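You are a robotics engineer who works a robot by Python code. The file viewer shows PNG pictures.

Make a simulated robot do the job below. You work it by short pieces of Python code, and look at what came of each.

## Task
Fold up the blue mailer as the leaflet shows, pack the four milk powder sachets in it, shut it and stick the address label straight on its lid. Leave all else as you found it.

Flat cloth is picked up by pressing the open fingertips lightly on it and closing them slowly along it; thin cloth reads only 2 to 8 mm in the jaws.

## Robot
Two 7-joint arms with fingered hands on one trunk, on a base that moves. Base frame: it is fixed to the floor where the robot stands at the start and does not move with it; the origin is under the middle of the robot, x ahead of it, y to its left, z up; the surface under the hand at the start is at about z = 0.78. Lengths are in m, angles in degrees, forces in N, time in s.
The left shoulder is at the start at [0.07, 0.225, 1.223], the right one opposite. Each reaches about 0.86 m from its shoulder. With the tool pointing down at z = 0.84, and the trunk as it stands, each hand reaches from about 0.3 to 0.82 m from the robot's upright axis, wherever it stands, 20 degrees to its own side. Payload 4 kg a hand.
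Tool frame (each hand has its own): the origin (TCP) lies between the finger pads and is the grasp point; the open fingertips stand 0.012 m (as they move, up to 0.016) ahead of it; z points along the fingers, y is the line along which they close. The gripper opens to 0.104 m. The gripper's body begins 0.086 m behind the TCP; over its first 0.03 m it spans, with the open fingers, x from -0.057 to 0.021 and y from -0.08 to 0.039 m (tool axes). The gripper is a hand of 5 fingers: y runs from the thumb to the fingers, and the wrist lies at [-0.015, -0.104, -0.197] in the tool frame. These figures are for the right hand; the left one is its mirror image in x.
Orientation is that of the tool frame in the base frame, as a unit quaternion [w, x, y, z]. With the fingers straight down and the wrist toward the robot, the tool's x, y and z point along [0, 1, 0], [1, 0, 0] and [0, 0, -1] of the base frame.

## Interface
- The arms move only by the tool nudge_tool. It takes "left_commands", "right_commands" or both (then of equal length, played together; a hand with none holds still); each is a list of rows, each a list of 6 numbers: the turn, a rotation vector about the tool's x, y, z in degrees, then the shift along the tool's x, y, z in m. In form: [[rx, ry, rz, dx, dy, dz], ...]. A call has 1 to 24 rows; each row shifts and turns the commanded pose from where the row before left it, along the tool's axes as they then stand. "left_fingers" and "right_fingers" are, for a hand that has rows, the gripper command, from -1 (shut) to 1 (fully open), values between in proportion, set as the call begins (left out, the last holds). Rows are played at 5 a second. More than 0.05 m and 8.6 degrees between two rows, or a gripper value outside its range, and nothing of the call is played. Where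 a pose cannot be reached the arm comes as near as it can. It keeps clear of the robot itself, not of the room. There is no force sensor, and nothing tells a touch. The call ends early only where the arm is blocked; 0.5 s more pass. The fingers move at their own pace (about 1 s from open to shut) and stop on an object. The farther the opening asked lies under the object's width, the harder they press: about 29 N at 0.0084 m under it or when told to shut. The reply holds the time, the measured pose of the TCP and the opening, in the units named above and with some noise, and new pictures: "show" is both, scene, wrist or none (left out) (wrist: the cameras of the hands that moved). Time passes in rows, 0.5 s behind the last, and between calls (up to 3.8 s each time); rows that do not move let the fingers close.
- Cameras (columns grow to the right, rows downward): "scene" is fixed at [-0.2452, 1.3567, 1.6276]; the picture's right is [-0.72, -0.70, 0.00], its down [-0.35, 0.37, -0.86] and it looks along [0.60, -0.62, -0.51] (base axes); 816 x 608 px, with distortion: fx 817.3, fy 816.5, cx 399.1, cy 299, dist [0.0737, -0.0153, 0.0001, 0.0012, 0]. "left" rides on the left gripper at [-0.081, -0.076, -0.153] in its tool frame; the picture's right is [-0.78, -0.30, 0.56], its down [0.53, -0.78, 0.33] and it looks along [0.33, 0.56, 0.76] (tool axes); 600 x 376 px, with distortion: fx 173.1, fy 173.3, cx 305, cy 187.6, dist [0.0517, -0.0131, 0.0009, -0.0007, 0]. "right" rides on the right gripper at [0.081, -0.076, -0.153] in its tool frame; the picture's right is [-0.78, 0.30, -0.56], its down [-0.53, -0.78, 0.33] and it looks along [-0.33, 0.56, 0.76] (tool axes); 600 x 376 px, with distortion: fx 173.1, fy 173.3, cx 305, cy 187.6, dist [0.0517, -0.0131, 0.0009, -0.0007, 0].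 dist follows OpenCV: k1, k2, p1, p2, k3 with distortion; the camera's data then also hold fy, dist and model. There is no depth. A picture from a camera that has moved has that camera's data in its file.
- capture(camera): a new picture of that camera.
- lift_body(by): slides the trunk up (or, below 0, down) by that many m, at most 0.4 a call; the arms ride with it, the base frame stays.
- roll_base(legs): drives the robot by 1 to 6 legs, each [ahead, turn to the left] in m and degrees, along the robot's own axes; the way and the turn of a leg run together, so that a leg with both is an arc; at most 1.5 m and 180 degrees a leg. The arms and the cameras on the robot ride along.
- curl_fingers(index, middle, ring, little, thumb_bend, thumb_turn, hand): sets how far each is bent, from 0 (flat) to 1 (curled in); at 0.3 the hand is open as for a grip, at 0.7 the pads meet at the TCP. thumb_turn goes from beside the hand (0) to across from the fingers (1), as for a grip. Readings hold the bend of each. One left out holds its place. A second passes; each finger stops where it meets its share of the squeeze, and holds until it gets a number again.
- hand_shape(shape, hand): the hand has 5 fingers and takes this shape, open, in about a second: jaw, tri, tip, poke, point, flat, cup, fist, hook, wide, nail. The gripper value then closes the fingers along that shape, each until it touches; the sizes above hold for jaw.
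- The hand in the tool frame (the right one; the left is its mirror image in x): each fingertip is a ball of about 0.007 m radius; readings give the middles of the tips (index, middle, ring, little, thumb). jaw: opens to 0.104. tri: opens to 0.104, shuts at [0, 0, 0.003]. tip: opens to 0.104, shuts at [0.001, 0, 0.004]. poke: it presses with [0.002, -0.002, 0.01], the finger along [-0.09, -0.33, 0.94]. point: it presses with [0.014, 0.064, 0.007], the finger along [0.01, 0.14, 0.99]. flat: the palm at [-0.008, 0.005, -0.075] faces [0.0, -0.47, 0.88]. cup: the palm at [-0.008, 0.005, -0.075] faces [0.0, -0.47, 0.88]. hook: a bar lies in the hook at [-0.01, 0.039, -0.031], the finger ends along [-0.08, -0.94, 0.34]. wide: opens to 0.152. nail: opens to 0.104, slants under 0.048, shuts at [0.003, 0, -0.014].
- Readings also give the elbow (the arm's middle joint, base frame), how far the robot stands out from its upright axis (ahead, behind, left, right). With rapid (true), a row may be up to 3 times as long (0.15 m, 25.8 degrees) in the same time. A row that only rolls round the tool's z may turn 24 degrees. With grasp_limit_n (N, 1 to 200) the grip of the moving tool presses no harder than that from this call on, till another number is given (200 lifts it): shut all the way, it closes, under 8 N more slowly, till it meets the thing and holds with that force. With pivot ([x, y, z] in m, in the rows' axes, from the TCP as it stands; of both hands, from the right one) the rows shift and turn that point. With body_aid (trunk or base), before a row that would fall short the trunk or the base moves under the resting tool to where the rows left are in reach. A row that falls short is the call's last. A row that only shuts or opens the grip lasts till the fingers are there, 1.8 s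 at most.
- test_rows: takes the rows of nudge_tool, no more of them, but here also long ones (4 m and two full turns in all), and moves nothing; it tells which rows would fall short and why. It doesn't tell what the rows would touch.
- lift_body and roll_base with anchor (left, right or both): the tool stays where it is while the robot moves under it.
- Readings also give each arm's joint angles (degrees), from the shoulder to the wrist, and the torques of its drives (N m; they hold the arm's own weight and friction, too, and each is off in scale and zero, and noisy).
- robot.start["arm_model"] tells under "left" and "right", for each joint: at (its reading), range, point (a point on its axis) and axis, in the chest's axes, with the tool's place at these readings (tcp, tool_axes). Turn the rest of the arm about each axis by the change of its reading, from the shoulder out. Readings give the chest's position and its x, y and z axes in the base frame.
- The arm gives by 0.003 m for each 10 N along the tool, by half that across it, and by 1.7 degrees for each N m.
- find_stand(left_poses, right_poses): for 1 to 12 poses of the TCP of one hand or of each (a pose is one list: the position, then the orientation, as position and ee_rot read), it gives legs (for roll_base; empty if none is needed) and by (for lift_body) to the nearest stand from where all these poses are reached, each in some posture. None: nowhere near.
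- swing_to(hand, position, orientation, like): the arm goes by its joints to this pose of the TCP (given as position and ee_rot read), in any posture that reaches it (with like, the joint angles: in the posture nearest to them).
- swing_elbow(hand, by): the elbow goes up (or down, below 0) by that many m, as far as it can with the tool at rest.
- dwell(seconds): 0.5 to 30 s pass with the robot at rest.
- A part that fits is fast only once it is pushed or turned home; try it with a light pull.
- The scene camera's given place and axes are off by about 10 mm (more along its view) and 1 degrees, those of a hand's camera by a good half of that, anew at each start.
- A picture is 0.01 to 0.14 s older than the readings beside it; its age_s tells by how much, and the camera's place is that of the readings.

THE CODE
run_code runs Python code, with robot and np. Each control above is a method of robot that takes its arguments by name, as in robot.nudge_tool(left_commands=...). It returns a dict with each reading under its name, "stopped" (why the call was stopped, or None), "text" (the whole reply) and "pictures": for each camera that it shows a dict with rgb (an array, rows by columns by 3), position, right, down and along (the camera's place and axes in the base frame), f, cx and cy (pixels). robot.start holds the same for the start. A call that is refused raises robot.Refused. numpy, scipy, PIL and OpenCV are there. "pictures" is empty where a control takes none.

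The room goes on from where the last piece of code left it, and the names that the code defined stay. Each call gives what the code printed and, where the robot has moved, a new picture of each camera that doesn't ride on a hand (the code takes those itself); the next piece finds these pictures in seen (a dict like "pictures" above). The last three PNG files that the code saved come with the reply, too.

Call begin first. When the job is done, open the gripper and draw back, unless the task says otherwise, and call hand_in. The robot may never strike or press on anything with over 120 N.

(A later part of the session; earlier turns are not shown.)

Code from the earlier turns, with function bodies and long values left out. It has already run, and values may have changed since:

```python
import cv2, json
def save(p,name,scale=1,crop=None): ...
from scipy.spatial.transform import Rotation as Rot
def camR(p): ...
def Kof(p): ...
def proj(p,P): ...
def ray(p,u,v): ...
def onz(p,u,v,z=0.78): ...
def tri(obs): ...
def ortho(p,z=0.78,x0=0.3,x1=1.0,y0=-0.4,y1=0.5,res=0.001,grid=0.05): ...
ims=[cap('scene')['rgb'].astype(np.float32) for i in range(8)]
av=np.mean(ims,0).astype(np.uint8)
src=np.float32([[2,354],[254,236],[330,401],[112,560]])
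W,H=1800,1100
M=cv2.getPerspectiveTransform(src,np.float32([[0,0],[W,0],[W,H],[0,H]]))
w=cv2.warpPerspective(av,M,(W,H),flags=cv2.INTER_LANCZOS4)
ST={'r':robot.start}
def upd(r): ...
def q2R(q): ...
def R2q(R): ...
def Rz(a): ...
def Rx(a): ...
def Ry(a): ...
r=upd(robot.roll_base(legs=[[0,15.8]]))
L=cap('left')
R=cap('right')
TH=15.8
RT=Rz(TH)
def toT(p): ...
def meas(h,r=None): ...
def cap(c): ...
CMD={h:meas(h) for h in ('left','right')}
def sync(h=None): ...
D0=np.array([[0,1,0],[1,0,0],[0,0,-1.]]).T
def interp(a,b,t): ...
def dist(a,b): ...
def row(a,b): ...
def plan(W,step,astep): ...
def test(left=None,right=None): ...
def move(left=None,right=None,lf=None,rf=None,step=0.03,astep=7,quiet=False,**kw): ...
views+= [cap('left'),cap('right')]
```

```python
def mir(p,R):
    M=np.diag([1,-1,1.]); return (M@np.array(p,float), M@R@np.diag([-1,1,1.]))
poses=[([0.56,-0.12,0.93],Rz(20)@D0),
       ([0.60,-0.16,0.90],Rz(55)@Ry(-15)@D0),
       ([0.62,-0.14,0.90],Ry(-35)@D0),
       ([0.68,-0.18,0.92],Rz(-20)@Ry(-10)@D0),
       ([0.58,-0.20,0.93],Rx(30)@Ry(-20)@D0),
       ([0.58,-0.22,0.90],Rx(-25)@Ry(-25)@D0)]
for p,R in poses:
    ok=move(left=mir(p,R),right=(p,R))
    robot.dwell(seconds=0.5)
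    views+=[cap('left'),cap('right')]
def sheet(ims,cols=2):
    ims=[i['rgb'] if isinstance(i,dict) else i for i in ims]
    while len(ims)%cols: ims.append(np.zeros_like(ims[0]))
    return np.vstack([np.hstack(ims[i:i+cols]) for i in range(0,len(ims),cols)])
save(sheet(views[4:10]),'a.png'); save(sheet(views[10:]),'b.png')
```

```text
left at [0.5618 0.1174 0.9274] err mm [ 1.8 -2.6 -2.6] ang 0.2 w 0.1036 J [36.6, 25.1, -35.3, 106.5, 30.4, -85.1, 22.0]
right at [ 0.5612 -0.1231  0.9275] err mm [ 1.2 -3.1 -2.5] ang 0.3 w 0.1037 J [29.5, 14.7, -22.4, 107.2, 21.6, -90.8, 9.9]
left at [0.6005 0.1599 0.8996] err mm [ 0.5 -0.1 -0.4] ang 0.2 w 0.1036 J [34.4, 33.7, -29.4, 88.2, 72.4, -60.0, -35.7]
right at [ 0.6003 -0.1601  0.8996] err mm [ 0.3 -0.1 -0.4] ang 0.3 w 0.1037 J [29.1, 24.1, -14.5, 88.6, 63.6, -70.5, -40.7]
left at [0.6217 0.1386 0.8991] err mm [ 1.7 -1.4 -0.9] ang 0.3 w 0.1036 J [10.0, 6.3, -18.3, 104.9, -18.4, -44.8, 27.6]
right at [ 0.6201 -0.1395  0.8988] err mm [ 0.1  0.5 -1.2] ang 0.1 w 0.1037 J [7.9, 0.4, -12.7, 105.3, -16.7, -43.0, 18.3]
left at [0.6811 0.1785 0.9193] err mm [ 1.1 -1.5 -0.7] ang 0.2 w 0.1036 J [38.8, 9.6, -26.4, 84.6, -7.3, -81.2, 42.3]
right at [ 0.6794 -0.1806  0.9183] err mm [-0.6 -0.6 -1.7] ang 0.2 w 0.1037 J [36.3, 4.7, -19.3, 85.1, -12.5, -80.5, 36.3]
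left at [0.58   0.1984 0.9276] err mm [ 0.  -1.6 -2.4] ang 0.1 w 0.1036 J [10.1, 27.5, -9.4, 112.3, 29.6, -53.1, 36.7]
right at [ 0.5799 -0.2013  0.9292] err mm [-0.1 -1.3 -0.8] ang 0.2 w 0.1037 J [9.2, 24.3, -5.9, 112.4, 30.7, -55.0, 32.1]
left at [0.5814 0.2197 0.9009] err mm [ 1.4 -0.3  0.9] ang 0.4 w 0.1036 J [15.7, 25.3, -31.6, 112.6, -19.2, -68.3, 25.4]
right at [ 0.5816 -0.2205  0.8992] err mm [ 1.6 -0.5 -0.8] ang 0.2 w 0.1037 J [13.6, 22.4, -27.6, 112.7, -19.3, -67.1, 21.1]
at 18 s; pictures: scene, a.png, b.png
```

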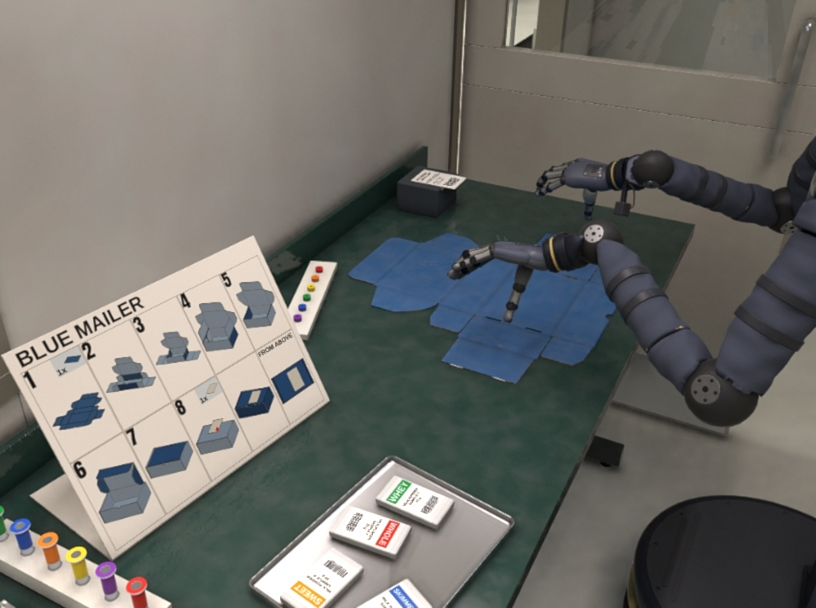

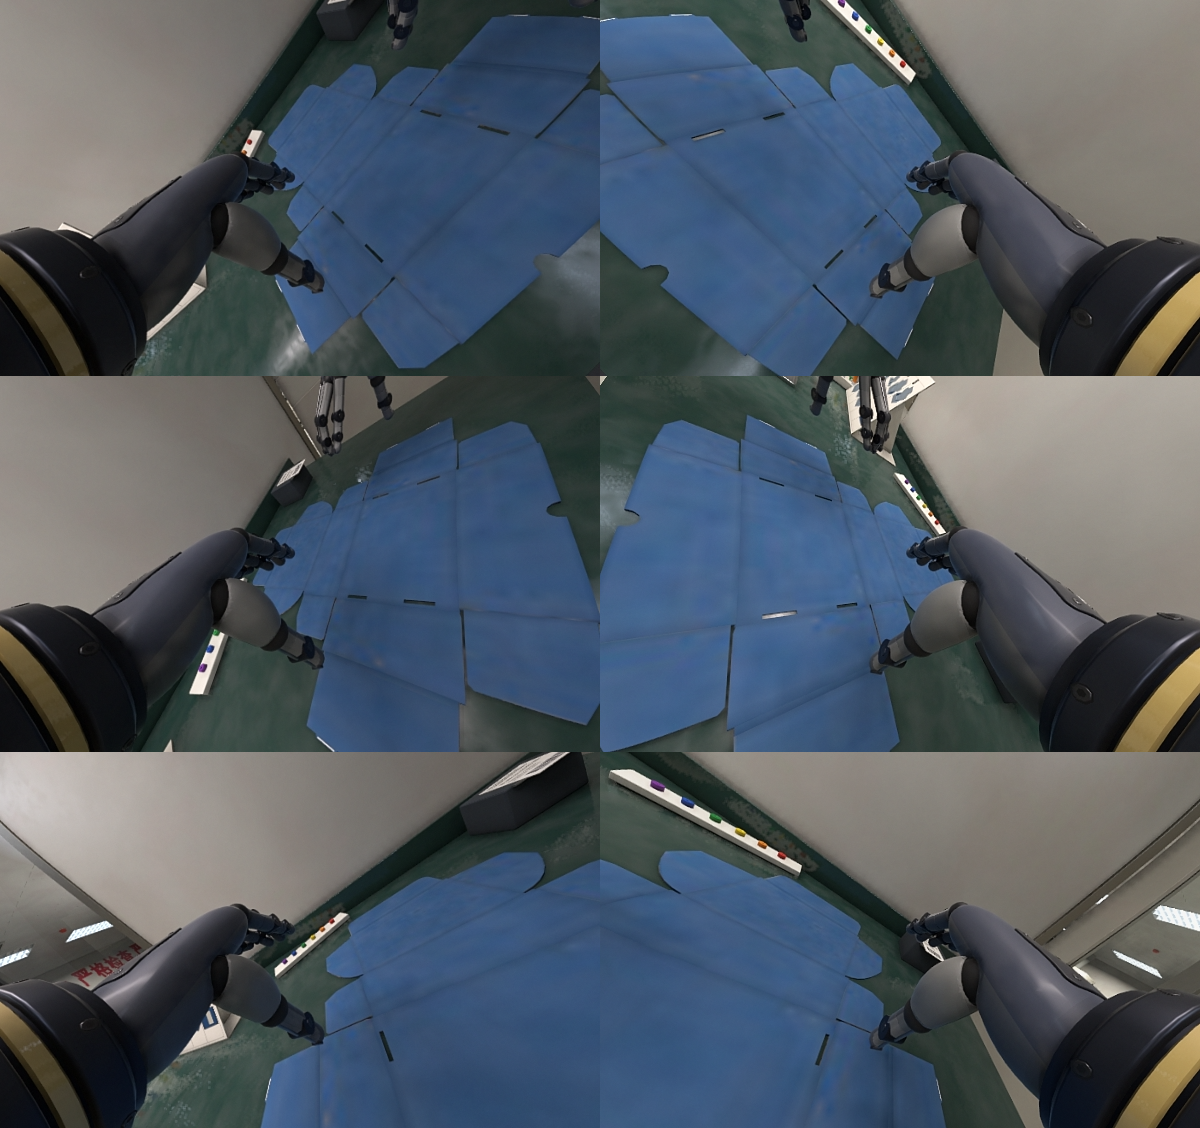

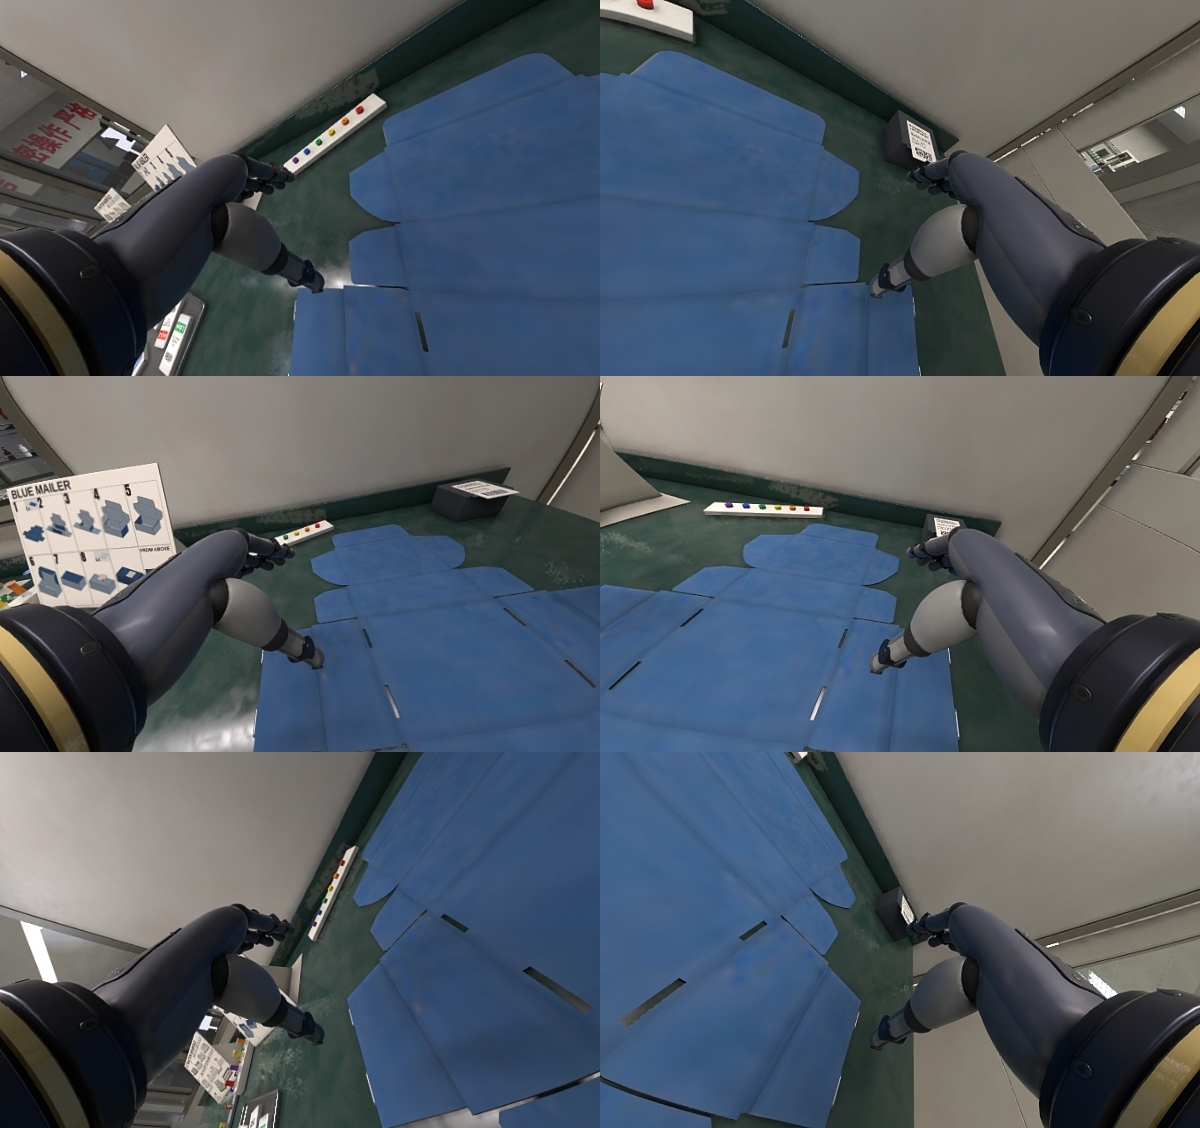

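```python
save(ortho(views[5],x0=0.38,x1=0.96,y0=-0.32,y1=0.32,res=0.0005,grid=0.05),'a.png')
save(views[15],'b.png',3,(0,130,330,376))
save(views[7],'c.png',3,(0,100,330,376))
```

```text
at 18 s; pictures: a.png, b.png, c.png
```

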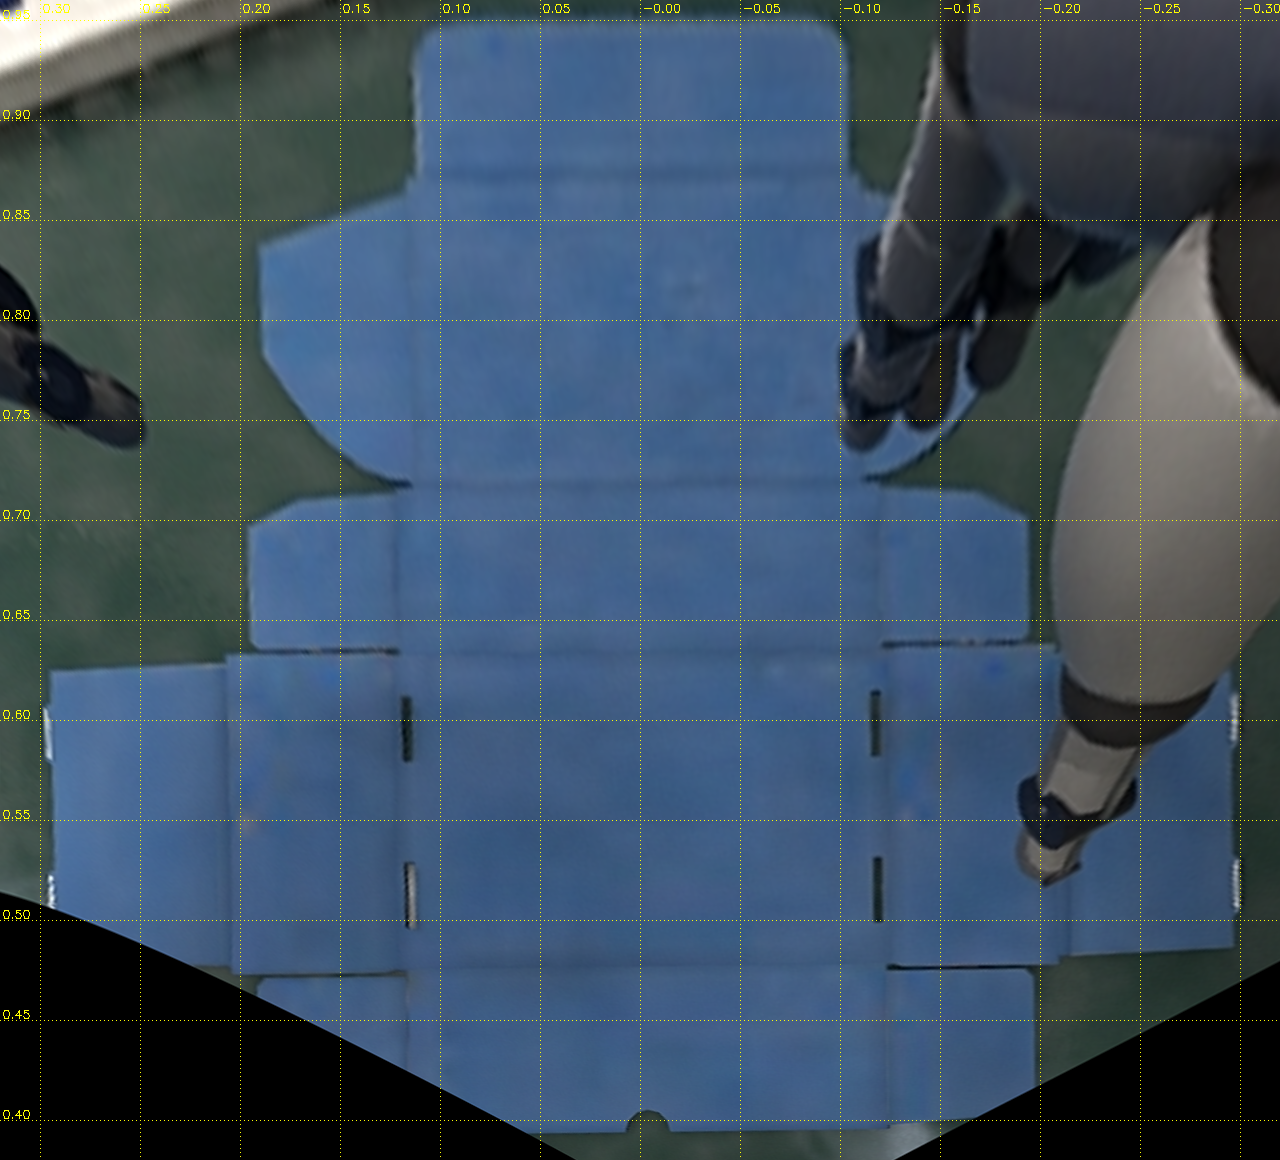

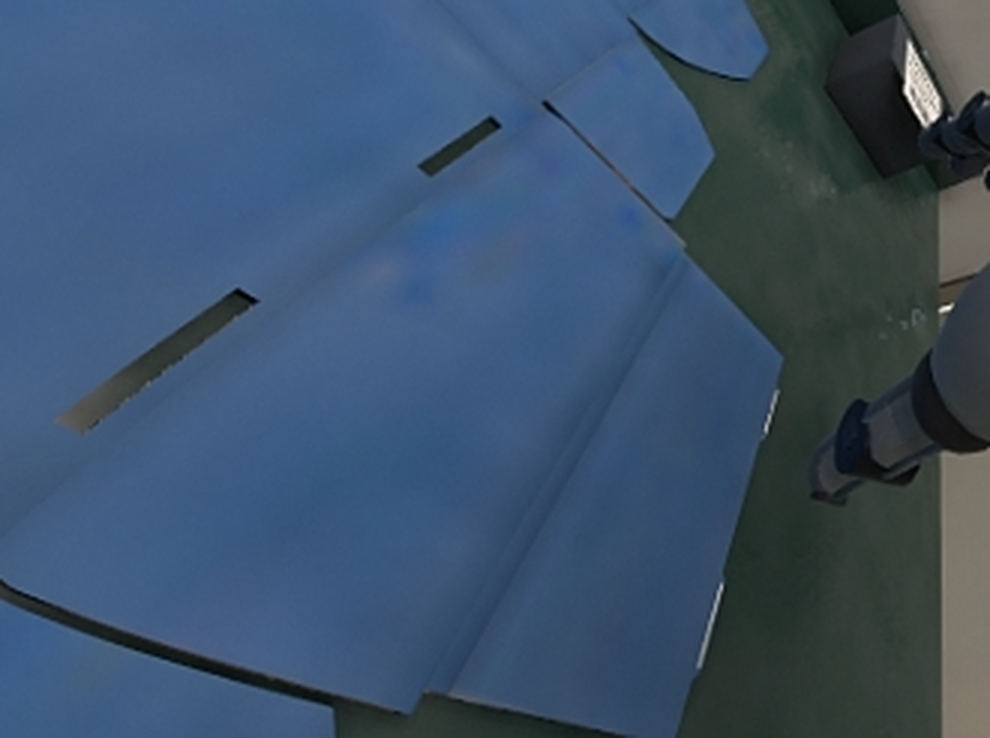

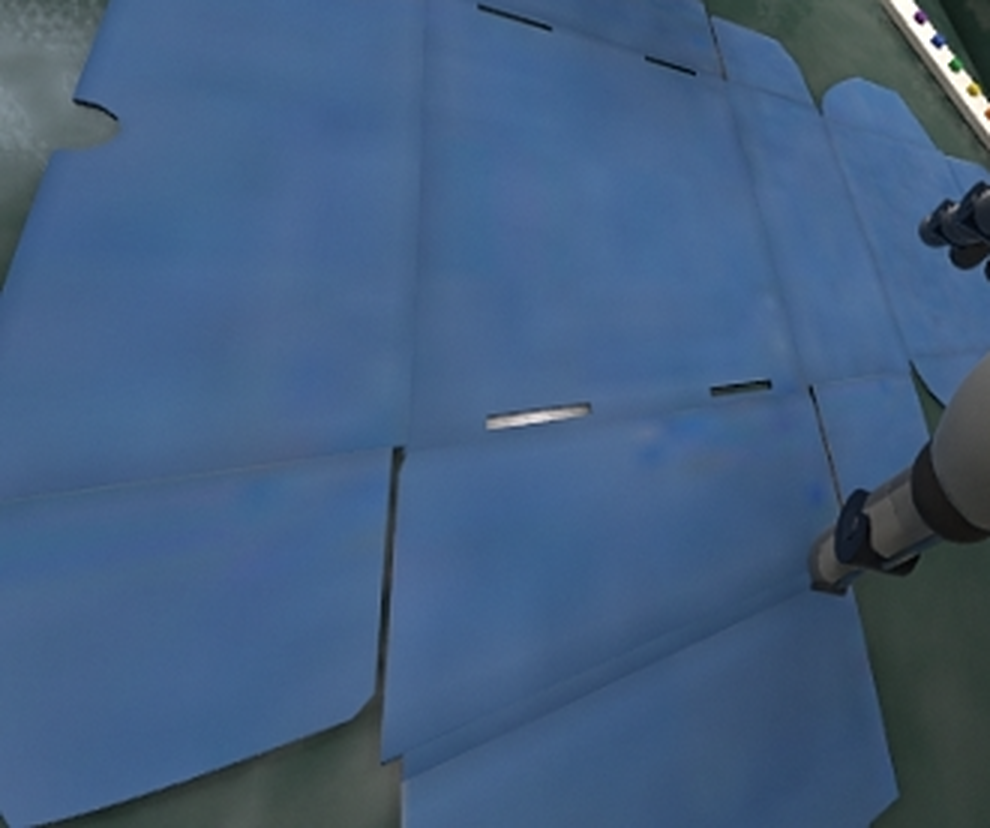

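```python
from scipy.optimize import least_squares
from scipy.ndimage import map_coordinates, gaussian_filter
DIM=dict(a=0.079,b=0.123,hf=0.081,hb=0.083,be=0.120,le=0.075,ll=0.154,bl=0.114,lt=0.076,bt=0.108,ld=0.074,hs=0.083,ws=0.007,hi=0.081,ai0=0.074,ai1=0.070)
ANG0=dict(F=0,B=0,Lid=0,T=0,DL=0,DR=0,EFL=0,EFR=0,EBL=0,EBR=0,SL=0,SR=0,RL=0,RR=0,IL=0,IR=0)
def Hm(R=np.eye(3),t=(0,0,0)):
    H=np.eye(4);H[:3,:3]=R;H[:3,3]=t;return H
def ap(H,P):
    P=np.atleast_2d(np.array(P,float))
    if P.shape[1]==2: P=np.c_[P,np.zeros(len(P))]
    return P@H[:3,:3].T+H[:3,3]
def hinge(t,yaw,ang): return Hm(Rz(yaw)@Ry(-ang),(t[0],t[1],0))
def panels(pose,A,d=DIM):
    # each panel: local x outward from the hinge, z = inner face normal. returns name->(H,poly)
    H0=Hm(Rz(pose[3]),pose[:3]) if len(pose)==4 else Hm(Rz(pose[3])@Ry(pose[4])@Rx(pose[5]),pose[:3])
    a,b=d['a'],d['b']; P={}
    P['bot']=(H0,[(-a,-b),(a,-b),(a,b),(-a,b)])
    HF=H0@hinge((-a,0),180,A['F']); be=d['be']
    P['F']=(HF,[(0,-be),(d['hf'],-be),(d['hf'],-0.011),(d['hf']-0.008,-0.008),(d['hf']-0.011,0),(d['hf']-0.008,0.008),(d['hf'],0.011),(d['hf'],be),(0,be)])
    HB=H0@hinge((a,0),0,A['B']); P['B']=(HB,[(0,-be),(d['hb'],-be),(d['hb'],be),(0,be)])
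    le=d['le']
    for nm,Hp,s in (('EFL',HF,-1),('EFR',HF,1),('EBL',HB,1),('EBR',HB,-1)):
        P[nm]=(Hp@hinge((0,s*be),90*s,A[nm]),[(x,-s*y) for x,y in [(0,0.002),(le-0.004,0.003),(le,0.007),(le,0.064),(le-0.026,0.077),(0,0.080)]])
    HL=HB@hinge((d['hb'],0),0,A['Lid']); bl=d['bl'];ll=d['ll']
    P['Lid']=(HL,[(0,-bl),(ll,-bl),(ll,bl),(0,bl)])
    bt,lt=d['bt'],d['lt']
    P['T']=(HL@hinge((ll,0),0,A['T']),[(0,-bt),(lt-0.018,-bt),(lt-0.005,-bt+0.005),(lt,-bt+0.018),(lt,bt-0.018),(lt-0.005,bt-0.005),(lt-0.018,bt),(0,bt)])
    ld=d['ld']
    for nm,s in (('DL',1),('DR',-1)):
        P[nm]=(HL@hinge((0,s*bl),90*s,A[nm]),[(x,-s*y) for x,y in [(0,0.002),(0.02,0.006),(0.042,0.022),(0.06,0.045),(ld,0.066),(ld,0.120),(0,0.147)]])
    for k,s in (('L',1),('R',-1)):
        HS=H0@hinge((0,s*b),90*s,A['S'+k]); P['S'+k]=(HS,[(0,-a),(d['hs'],-a),(d['hs'],a),(0,a)])
        HR=HS@hinge((d['hs'],0),0,A['R'+k]); P['R'+k]=(HR,[(0,-d['ai0']),(d['ws'],-d['ai0']),(d['ws'],d['ai0']),(0,d['ai0'])])
        HI=HR@hinge((d['ws'],0),0,A['I'+k]); P['I'+k]=(HI,[(0,-d['ai0']),(d['hi'],-d['ai1']),(d['hi'],d['ai1']),(0,d['ai0'])])
    return P
def overlay(p,pose,A,scale=2,d=DIM,only=None,crop=None):
    im=cv2.resize(p['rgb'],None,fx=scale,fy=scale,interpolation=cv2.INTER_CUBIC)
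    for nm,(H,poly) in panels(pose,A,d).items():
        if only and nm not in only: continue
        poly=np.array(poly+[poly[0]]); pts=np.vstack([np.linspace(poly[i],poly[i+1],12) for i in range(len(poly)-1)])
        uv=proj(p,ap(H,pts))
        for i in range(len(uv)-1):
            if abs(uv[i]).max()<3000 and abs(uv[i+1]).max()<3000:
                cv2.line(im,tuple(np.round(((uv[i]+.5)*scale-.5)*8).astype(int).tolist()),tuple(np.round(((uv[i+1]+.5)*scale-.5)*8).astype(int).tolist()),(255,230,0),1,cv2.LINE_AA,3)
    if crop: im=im[int(crop[1]*scale):int(crop[3]*scale),int(crop[0]*scale):int(crop[2]*scale)]
    return im
CAL={'left':np.zeros(6),'right':np.zeros(6),'scene':np.zeros(6)}
def adj(p,c=None):
    c=CAL[p['cam']] if c is None else c
    raw=p.get('raw',p); q=dict(raw); q['raw']=raw
    Rc=camR(raw).T; U,_,Vt=np.linalg.svd(Rc); Rc=U@Vt
    q['position']=raw['position']+Rc@c[:3]; Rn=Rc@Rot.from_rotvec(c[3:]).as_matrix()
    q['right'],q['down'],q['along']=Rn.T; return q
# free edges used in the flat fit: (panel, vertex i -> i+1)
EDG=[('F',1),('F',6),('T',0),('T',3),('T',6),('DL',4),('DR',4),('EFL',2),('EFR',2),('EBL',2),('EBR',2),('IL',0),('IL',1),('IL',2),('IR',0),('IR',1),('IR',2)]
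def samples(P,EDG,n=10):
    X=[];Tn=[]
    for nm,i in EDG:
        H,poly=P[nm]; a=np.array(poly[i]);b=np.array(poly[(i+1)%len(poly)])
        ts=np.linspace(0.12,0.88,n)
        if nm[0]=='I' and i==1: ts=np.r_[0.04,0.06,np.linspace(0.36,0.64,n-4),0.94,0.96]
        X.append(ap(H,a+np.outer(ts,b-a))); Tn.append(np.tile(H[:3,:3]@np.r_[(b-a)/np.linalg.norm(b-a),0],(n,1)))
    return np.vstack(X),np.vstack(Tn)
def blue(p):
    f=p['rgb'].astype(np.float32); return gaussian_filter(f[...,2]-f[...,0],0.5)
def match(p,X,Tn,rng,thr=9):
    B=blue(p); uv=proj(p,X); t=proj(p,X+0.001*Tn)-uv; t/=np.linalg.norm(t,axis=1,keepdims=True)+1e-12
    n=np.c_[-t[:,1],t[:,0]]; s=np.arange(-rng,rng+.01,0.25); out=[]
    for i in range(len(X)):
        if not(8<uv[i,0]<B.shape[1]-8 and 8<uv[i,1]<B.shape[0]-8): continue
        q=uv[i]+np.outer(s,n[i]); v=map_coordinates(B,[q[:,1],q[:,0]],order=1,mode='nearest')
        g=np.abs(v[4:]-v[:-4]); k=np.argmax(g)
        if g[k]>thr and 0<k<len(g)-1 and v.max()>45 and v.min()<22:
            w=np.clip(g-0.6*g[k],0,None)*(abs(np.arange(len(g))-k)<6)
            out.append((i,uv[i]+n[i]*(w@s[2:-2]/w.sum()),n[i]))
    return (np.array([o[0] for o in out],int),np.array([o[1] for o in out]).reshape(-1,2),np.array([o[2] for o in out]).reshape(-1,2))
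Sv=cap('scene'); Sv['rgb']=av
allv=views+[Sv]
dk=['hf','lt','bt','ld','le','hi','ai0','ai1']; ak=['F','B','T','DL','DR','EFL','EFR','EBL','EBR','SL','SR']
def unpack(x):
    d=dict(DIM);A=dict(ANG0)
    for i,k in enumerate(dk): d[k]=DIM[k]+x[22+i]
    for i,k in enumerate(ak): A[k]=x[22+len(dk)+i]
    return {'left':x[0:6],'right':x[6:12],'scene':x[12:18]},x[18:22],d,A
x=np.zeros(22+len(dk)+len(ak)); x[18:22]=[0.556,-0.001,0.7815,0]
for it,rng in enumerate([10,7,4,3]):
    C,pose,d,A=unpack(x); X,Tn=samples(panels(pose,A,d),EDG)
    Ms=[match(adj(p,C[p['cam']]),X,Tn,rng*(1.6 if p['cam']=='scene' and it<2 else 1)) for p in allv]
    def res(x):
        C,pose,d,A=unpack(x); X,_=samples(panels(pose,A,d),EDG); r=[]
        for p,(i,u,n) in zip(allv,Ms):
            if len(i): r.append(((proj(adj(p,C[p['cam']]),X[i])-u)*n).sum(1))
        r.append(x[:18]/np.tile([.01]*3+[.02]*3,3)*0.5); r.append(x[22:22+len(dk)]/0.01); r.append(x[22+len(dk):]/8)
        return np.concatenate(r)
    s=least_squares(res,x,loss='soft_l1',f_scale=0.5,x_scale='jac'); x=s.x
    print(len(s.fun),np.median(abs(s.fun)),np.std(s.fun))
C,pose,d,A=unpack(x); print(C,pose,{k:round(v,4) for k,v in d.items()},{k:round(v,1) for k,v in A.items()})
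save(overlay(adj(views[5],C['right']),pose,A,2,d),'a.png'); save(overlay(adj(Sv,C['scene']),pose,A,4,d,crop=(330,210,640,400)),'b.png')
```

```text
1677 0.20700275353020547 0.8986584825341803
1701 0.19395590050280315 0.5937460480494938
1692 0.19200854682931517 0.39321640623783966
1687 0.19280603862110923 0.3793287107625025
{'left': array([ 0.0082,  0.0014,  0.0029,  0.0016,  0.0013, -0.0092]), 'right': array([ 0.0049,  0.0006,  0.0079, -0.0043, -0.0024,  0.0027]), 'scene': array([-0.0014, -0.012 , -0.002 , -0.0138,  0.0069,  0.0004])} [ 0.5585 -0.0081  0.7822  0.3449] {'a': 0.079, 'b': 0.123, 'hf': np.float64(0.0786), 'hb': 0.083, 'be': 0.12, 'le': np.float64(0.0692), 'll': 0.154, 'bl': 0.114, 'lt': np.float64(0.0648), 'bt': np.float64(0.1037), 'ld': np.float64(0.0673), 'hs': 0.083, 'ws': 0.007, 'hi': np.float64(0.0741), 'ai0': np.float64(0.0735), 'ai1': np.float64(0.0707)} {'F': np.float64(-0.7), 'B': np.float64(0.3), 'Lid': 0, 'T': np.float64(-0.5), 'DL': np.float64(0.0), 'DR': np.float64(-1.1), 'EFL': np.float64(1.2), 'EFR': np.float64(1.8), 'EBL': np.float64(0.9), 'EBR': np.float64(0.3), 'SL': np.float64(0.5), 'SR': np.float64(0.1), 'RL': 0, 'RR': 0, 'IL': 0, 'IR': 0}
at 18 s; pictures: a.png, b.png
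```

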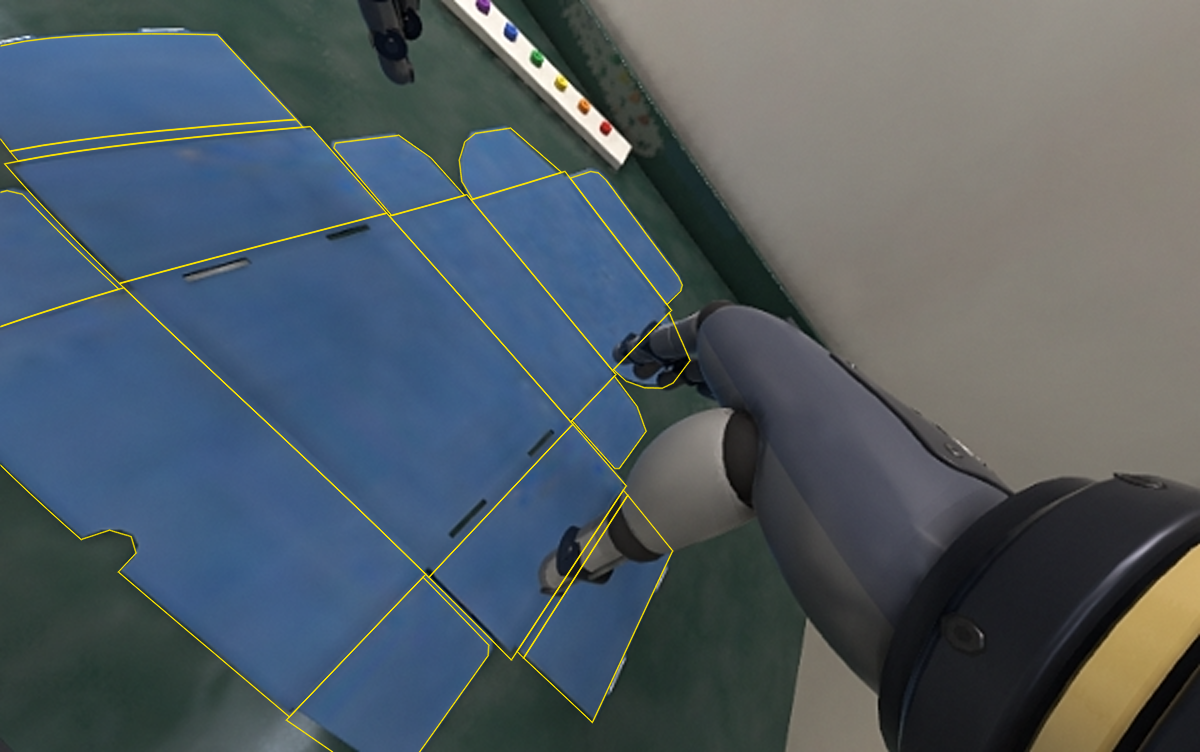

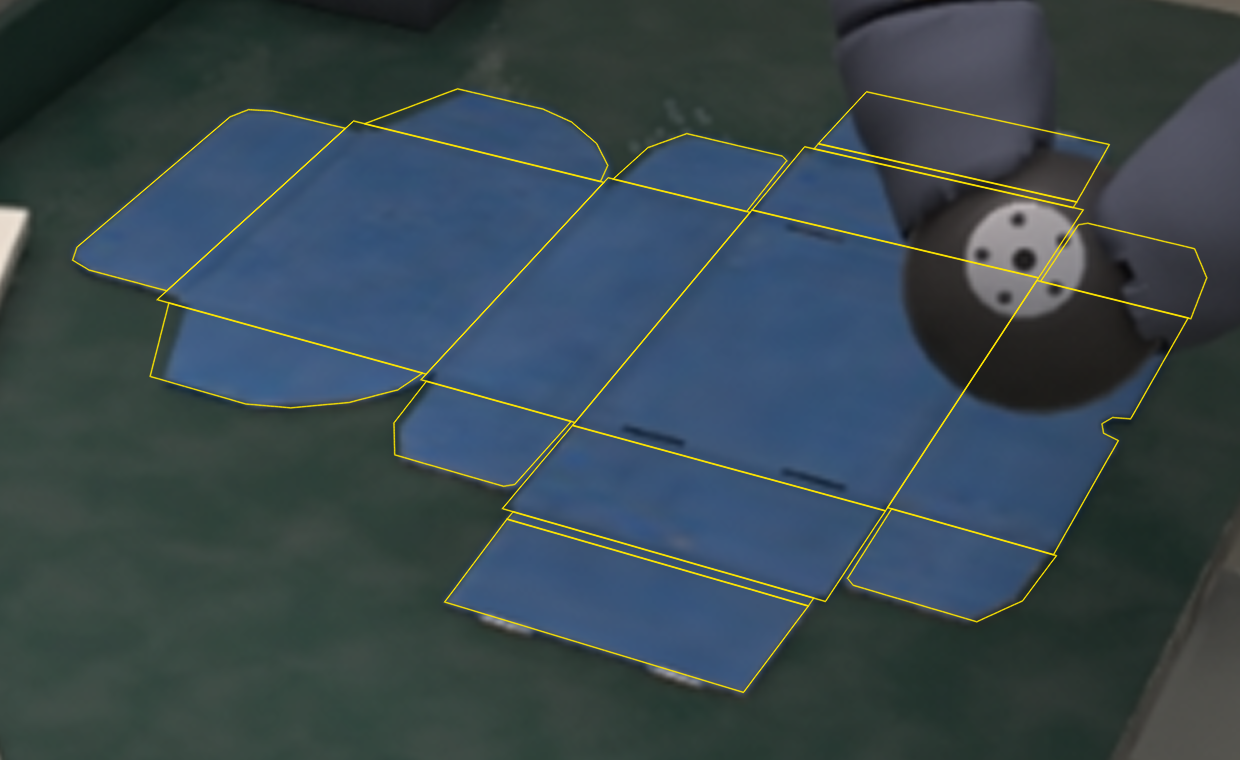

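```python
CAL.update({k:v.copy() for k,v in C.items()})
_cap=cap
def cap(c): return adj(_cap(c))
def tips(h,r=None):
    r=r or ST['r']; p,R=meas(h,r); return p+np.array(r[h+'_fingertips'])@R.T
def marktips(p,scale=2,im=None):
    im=cv2.resize(p['rgb'],None,fx=scale,fy=scale,interpolation=cv2.INTER_CUBIC) if im is None else im
    for h in ('left','right'):
        for X in tips(h):
            uv=proj(p,X)[0]; rr=0.007*p['f']/np.dot(X-p['position'],p['along'])
            if abs(uv).max()<3000: cv2.circle(im,tuple(np.round((uv+.5)*scale-.5).astype(int).tolist()),int(abs(rr)*scale),(255,0,0),1,cv2.LINE_AA)
    return im
L=cap('left');R=cap('right');S=cap('scene')
a=marktips(L,5)[650:1600,1100:1800]; b=marktips(R,5)[650:1600,1250:1950]
save(np.hstack([a,b]),'a.png')
save(marktips(S,4)[550:1400,1700:2700],'b.png')
def orthoB(p,pose,x0,x1,y0,y1,res,z=0):
    H=Hm(Rz(pose[3]),pose[:3]); q=dict(p); q['position']=H[:3,:3].T@(p['position']-H[:3,3])
    for k in ('right','down','along'): q[k]=H[:3,:3].T@p[k]
    return ortho(q,z,x0,x1,y0,y1,res)
save(orthoB(adj(views[5]),pose,-0.18,0.40,-0.32,0.32,0.0005),'c.png')
```

```text
at 18 s; pictures: a.png, b.png, c.png
```

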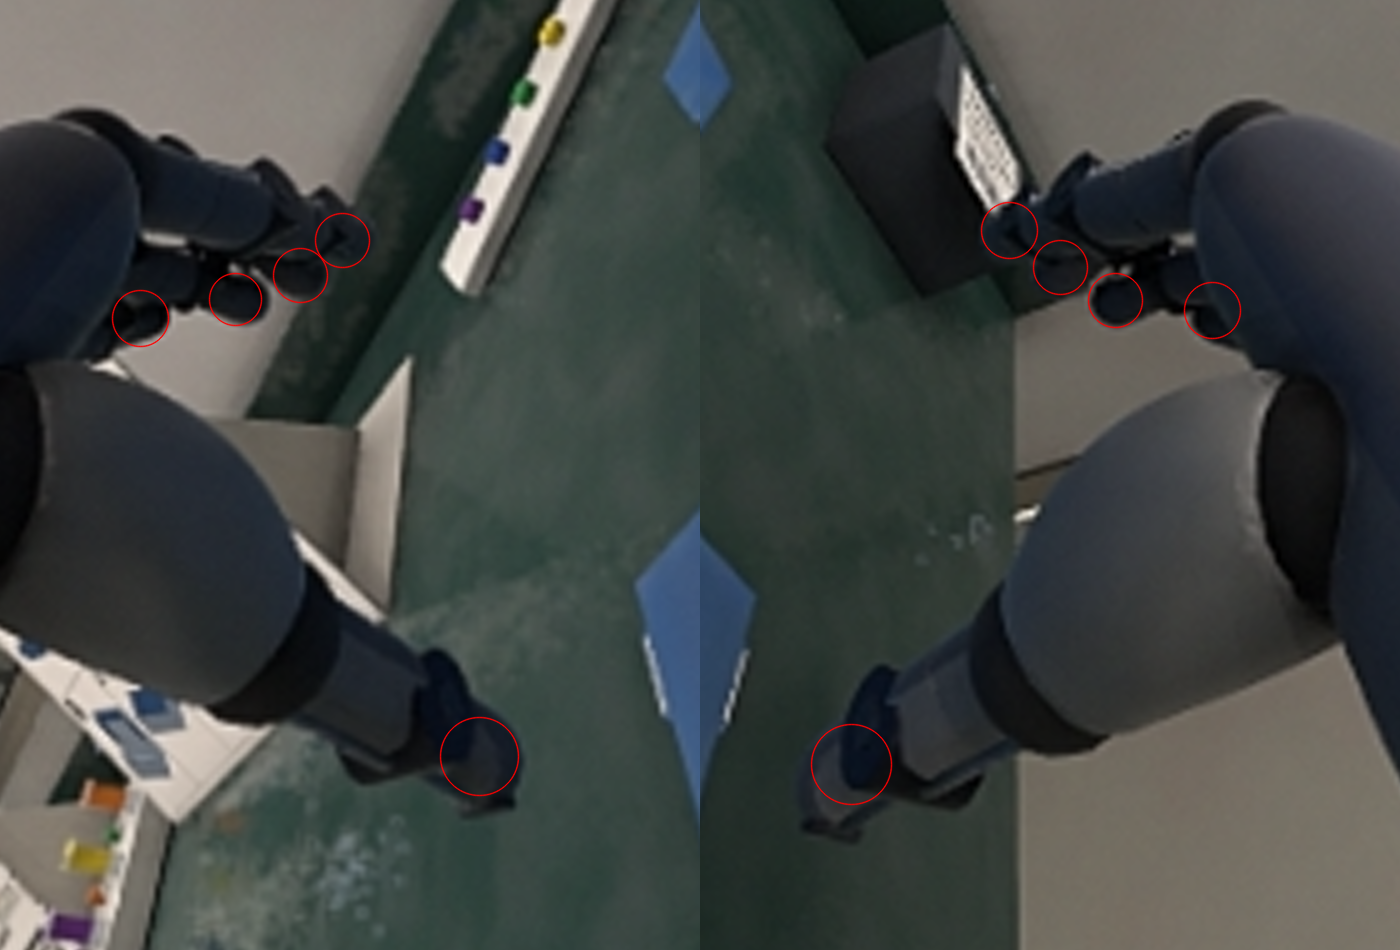

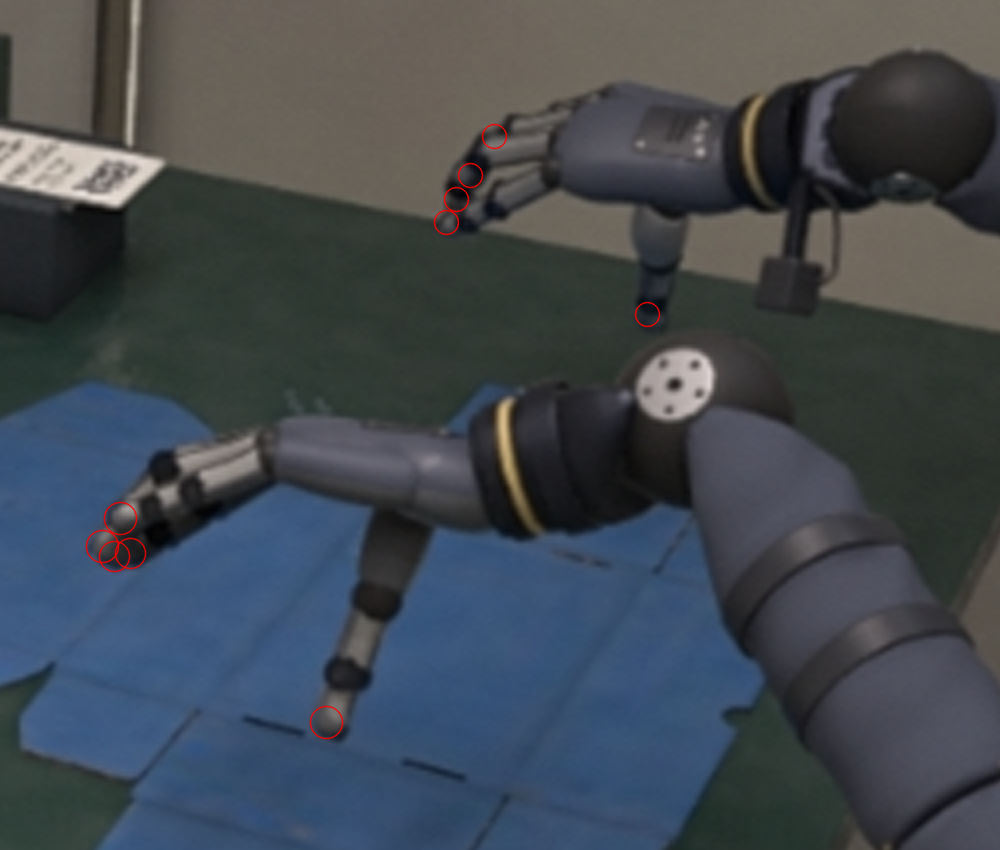

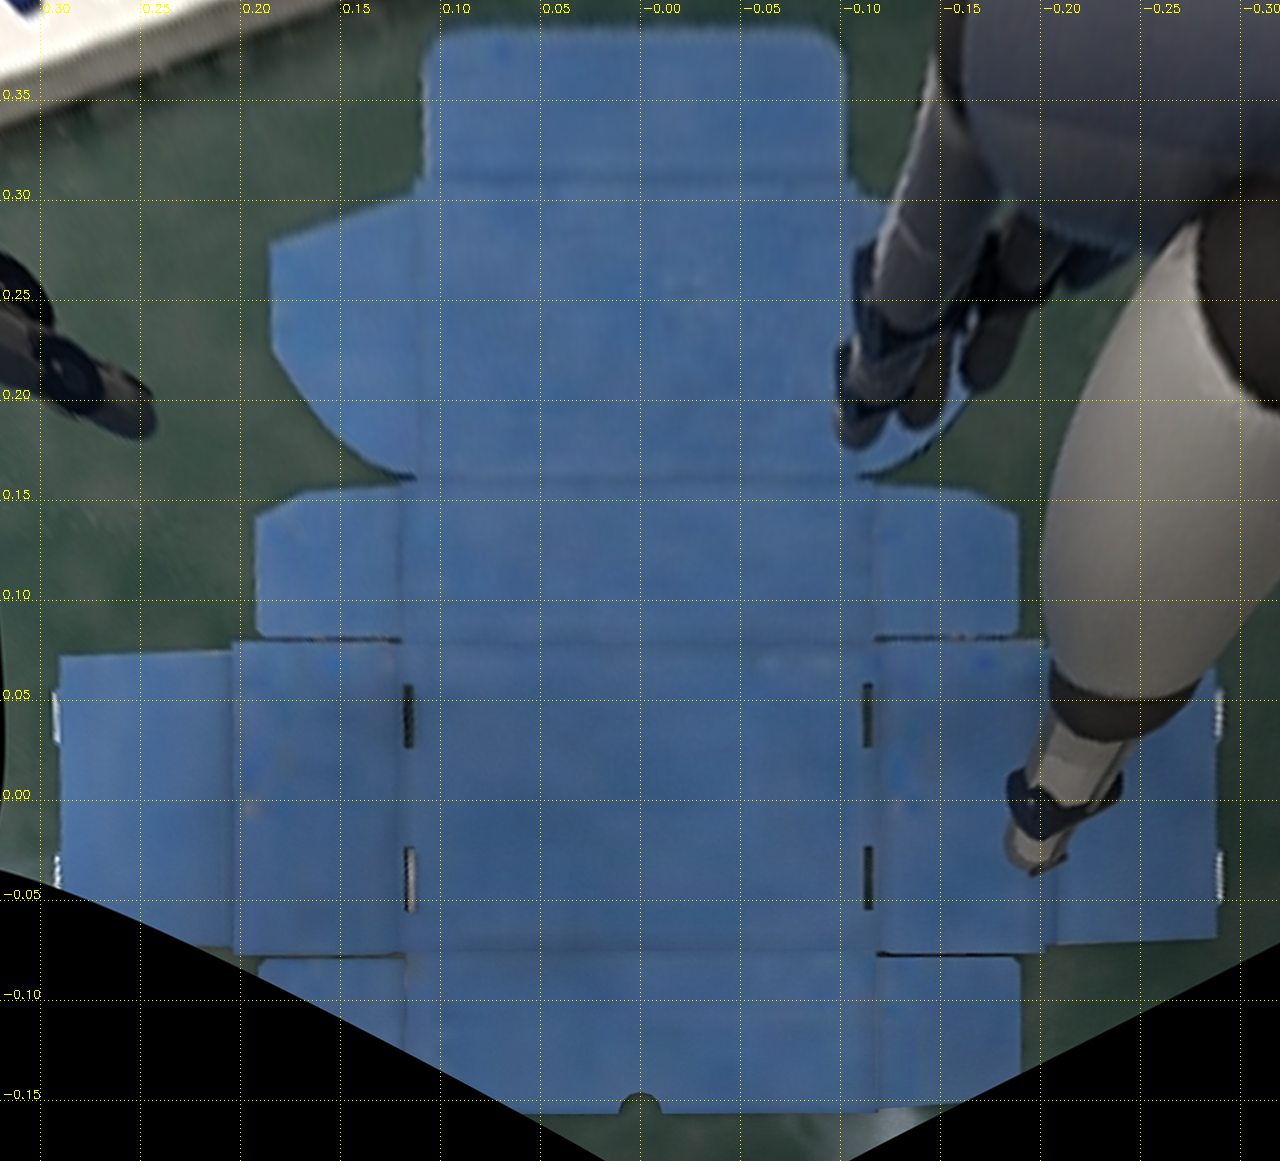

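```python
DIM.update(a=0.0775,b=0.1205,be=0.118,hf=0.080,hb=0.082,ll=0.150,bl=0.111,lt=0.074,bt=0.104,ld=0.071,hs=0.081,ws=0.007,hi=0.079,le=0.072,ai0=0.0735,ai1=0.0705)
POSE=np.array([0.559,-0.0075,0.782,0.35]); ANG=dict(ANG0)
move(left=([0.56,0.10,0.98],Rz(-60)@Ry(-25)@D0),right=([0.58,-0.10,0.96],D0))
def curl(h,*v,**kw):
    ks=['index','middle','ring','little','thumb_bend','thumb_turn']
    a={k:float(x) for k,x in zip(ks,v) if x is not None}; a.update(kw)
    return upd(robot.curl_fingers(hand=h,**a))
def shape(h,s): return upd(robot.hand_shape(shape=s,hand=h))
def grip(h,v,n=1,**kw):
    return upd(robot.nudge_tool(**{h+'_commands':[[0]*6]*n,h+'_fingers':float(v)},**kw))
ims=[]
for s in ['jaw','nail','poke','point','flat','hook']:
    r=shape('right',s); print(s,r['right_width'],r['right_bend'],r['right_fingertips'])
    ims.append(cap('left'))
save(sheet(ims),'a.png')
```

```text
left at [0.5617 0.0984 0.9807] err mm [ 1.7 -1.6  0.7] ang 0.2 w 0.1036 J [37.7, 40.3, -36.2, 103.1, 79.6, -51.3, -26.8]
right at [ 0.5817 -0.1001  0.9583] err mm [ 1.7 -0.1 -1.7] ang 0.4 w 0.1037 J [38.3, 12.3, -31.6, 104.2, 11.2, -98.5, 33.5]
jaw 0.1037 [0.3, 0.3, 0.3, 0.3, 0.3, 0.97] [[0.006, 0.0589, 0.003], [-0.0113, 0.0594, 0.0037], [-0.0278, 0.0582, 0.0004], [-0.0425, 0.0571, -0.0191], [-0.0005, -0.0593, 0.0026]]
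nail 0.1035 [0.31, 0.92, 0.93, 0.93, 0.3, 0.97] [[0.0004, 0.0584, 0.0032], [-0.0091, -0.0029, -0.0452], [-0.0257, -0.0068, -0.0519], [-0.037, -0.0092, -0.0579], [-0.0005, -0.0593, 0.0026]]
poke 0.0 [0.68, 0.92, 0.91, 0.93, 1.0, 0.92] [[0.0024, 0.0054, 0.0041], [-0.0091, -0.0029, -0.0452], [-0.0251, -0.0064, -0.049], [-0.0384, -0.0081, -0.057], [0.0117, 0.0002, -0.0379]]
point 0.0 [0.26, 0.98, 0.96, 0.96, 1.0, 0.56] [[0.0138, 0.066, -0.0004], [-0.0099, -0.0074, -0.0548], [-0.025, -0.0114, -0.0573], [-0.0384, -0.0113, -0.0612], [0.0187, 0.0329, -0.0268]]
flat 0.096 [0.02, 0.05, 0.08, 0.14, 0.34, 0.28] [[0.0111, 0.0928, -0.0214], [-0.0111, 0.0989, -0.012], [-0.0324, 0.0889, -0.0147], [-0.0562, 0.067, -0.0282], [0.0417, 0.0554, -0.0463]]
hook 0.0401 [0.55, 0.49, 0.55, 0.63, 0.74, 0.14] [[0.0072, 0.0362, -0.0141], [-0.0106, 0.0393, -0.008], [-0.0273, 0.0342, -0.0154], [-0.0462, 0.0255, -0.0295], [0.0454, 0.0519, -0.0431]]
at 27 s; pictures: scene, a.png
```

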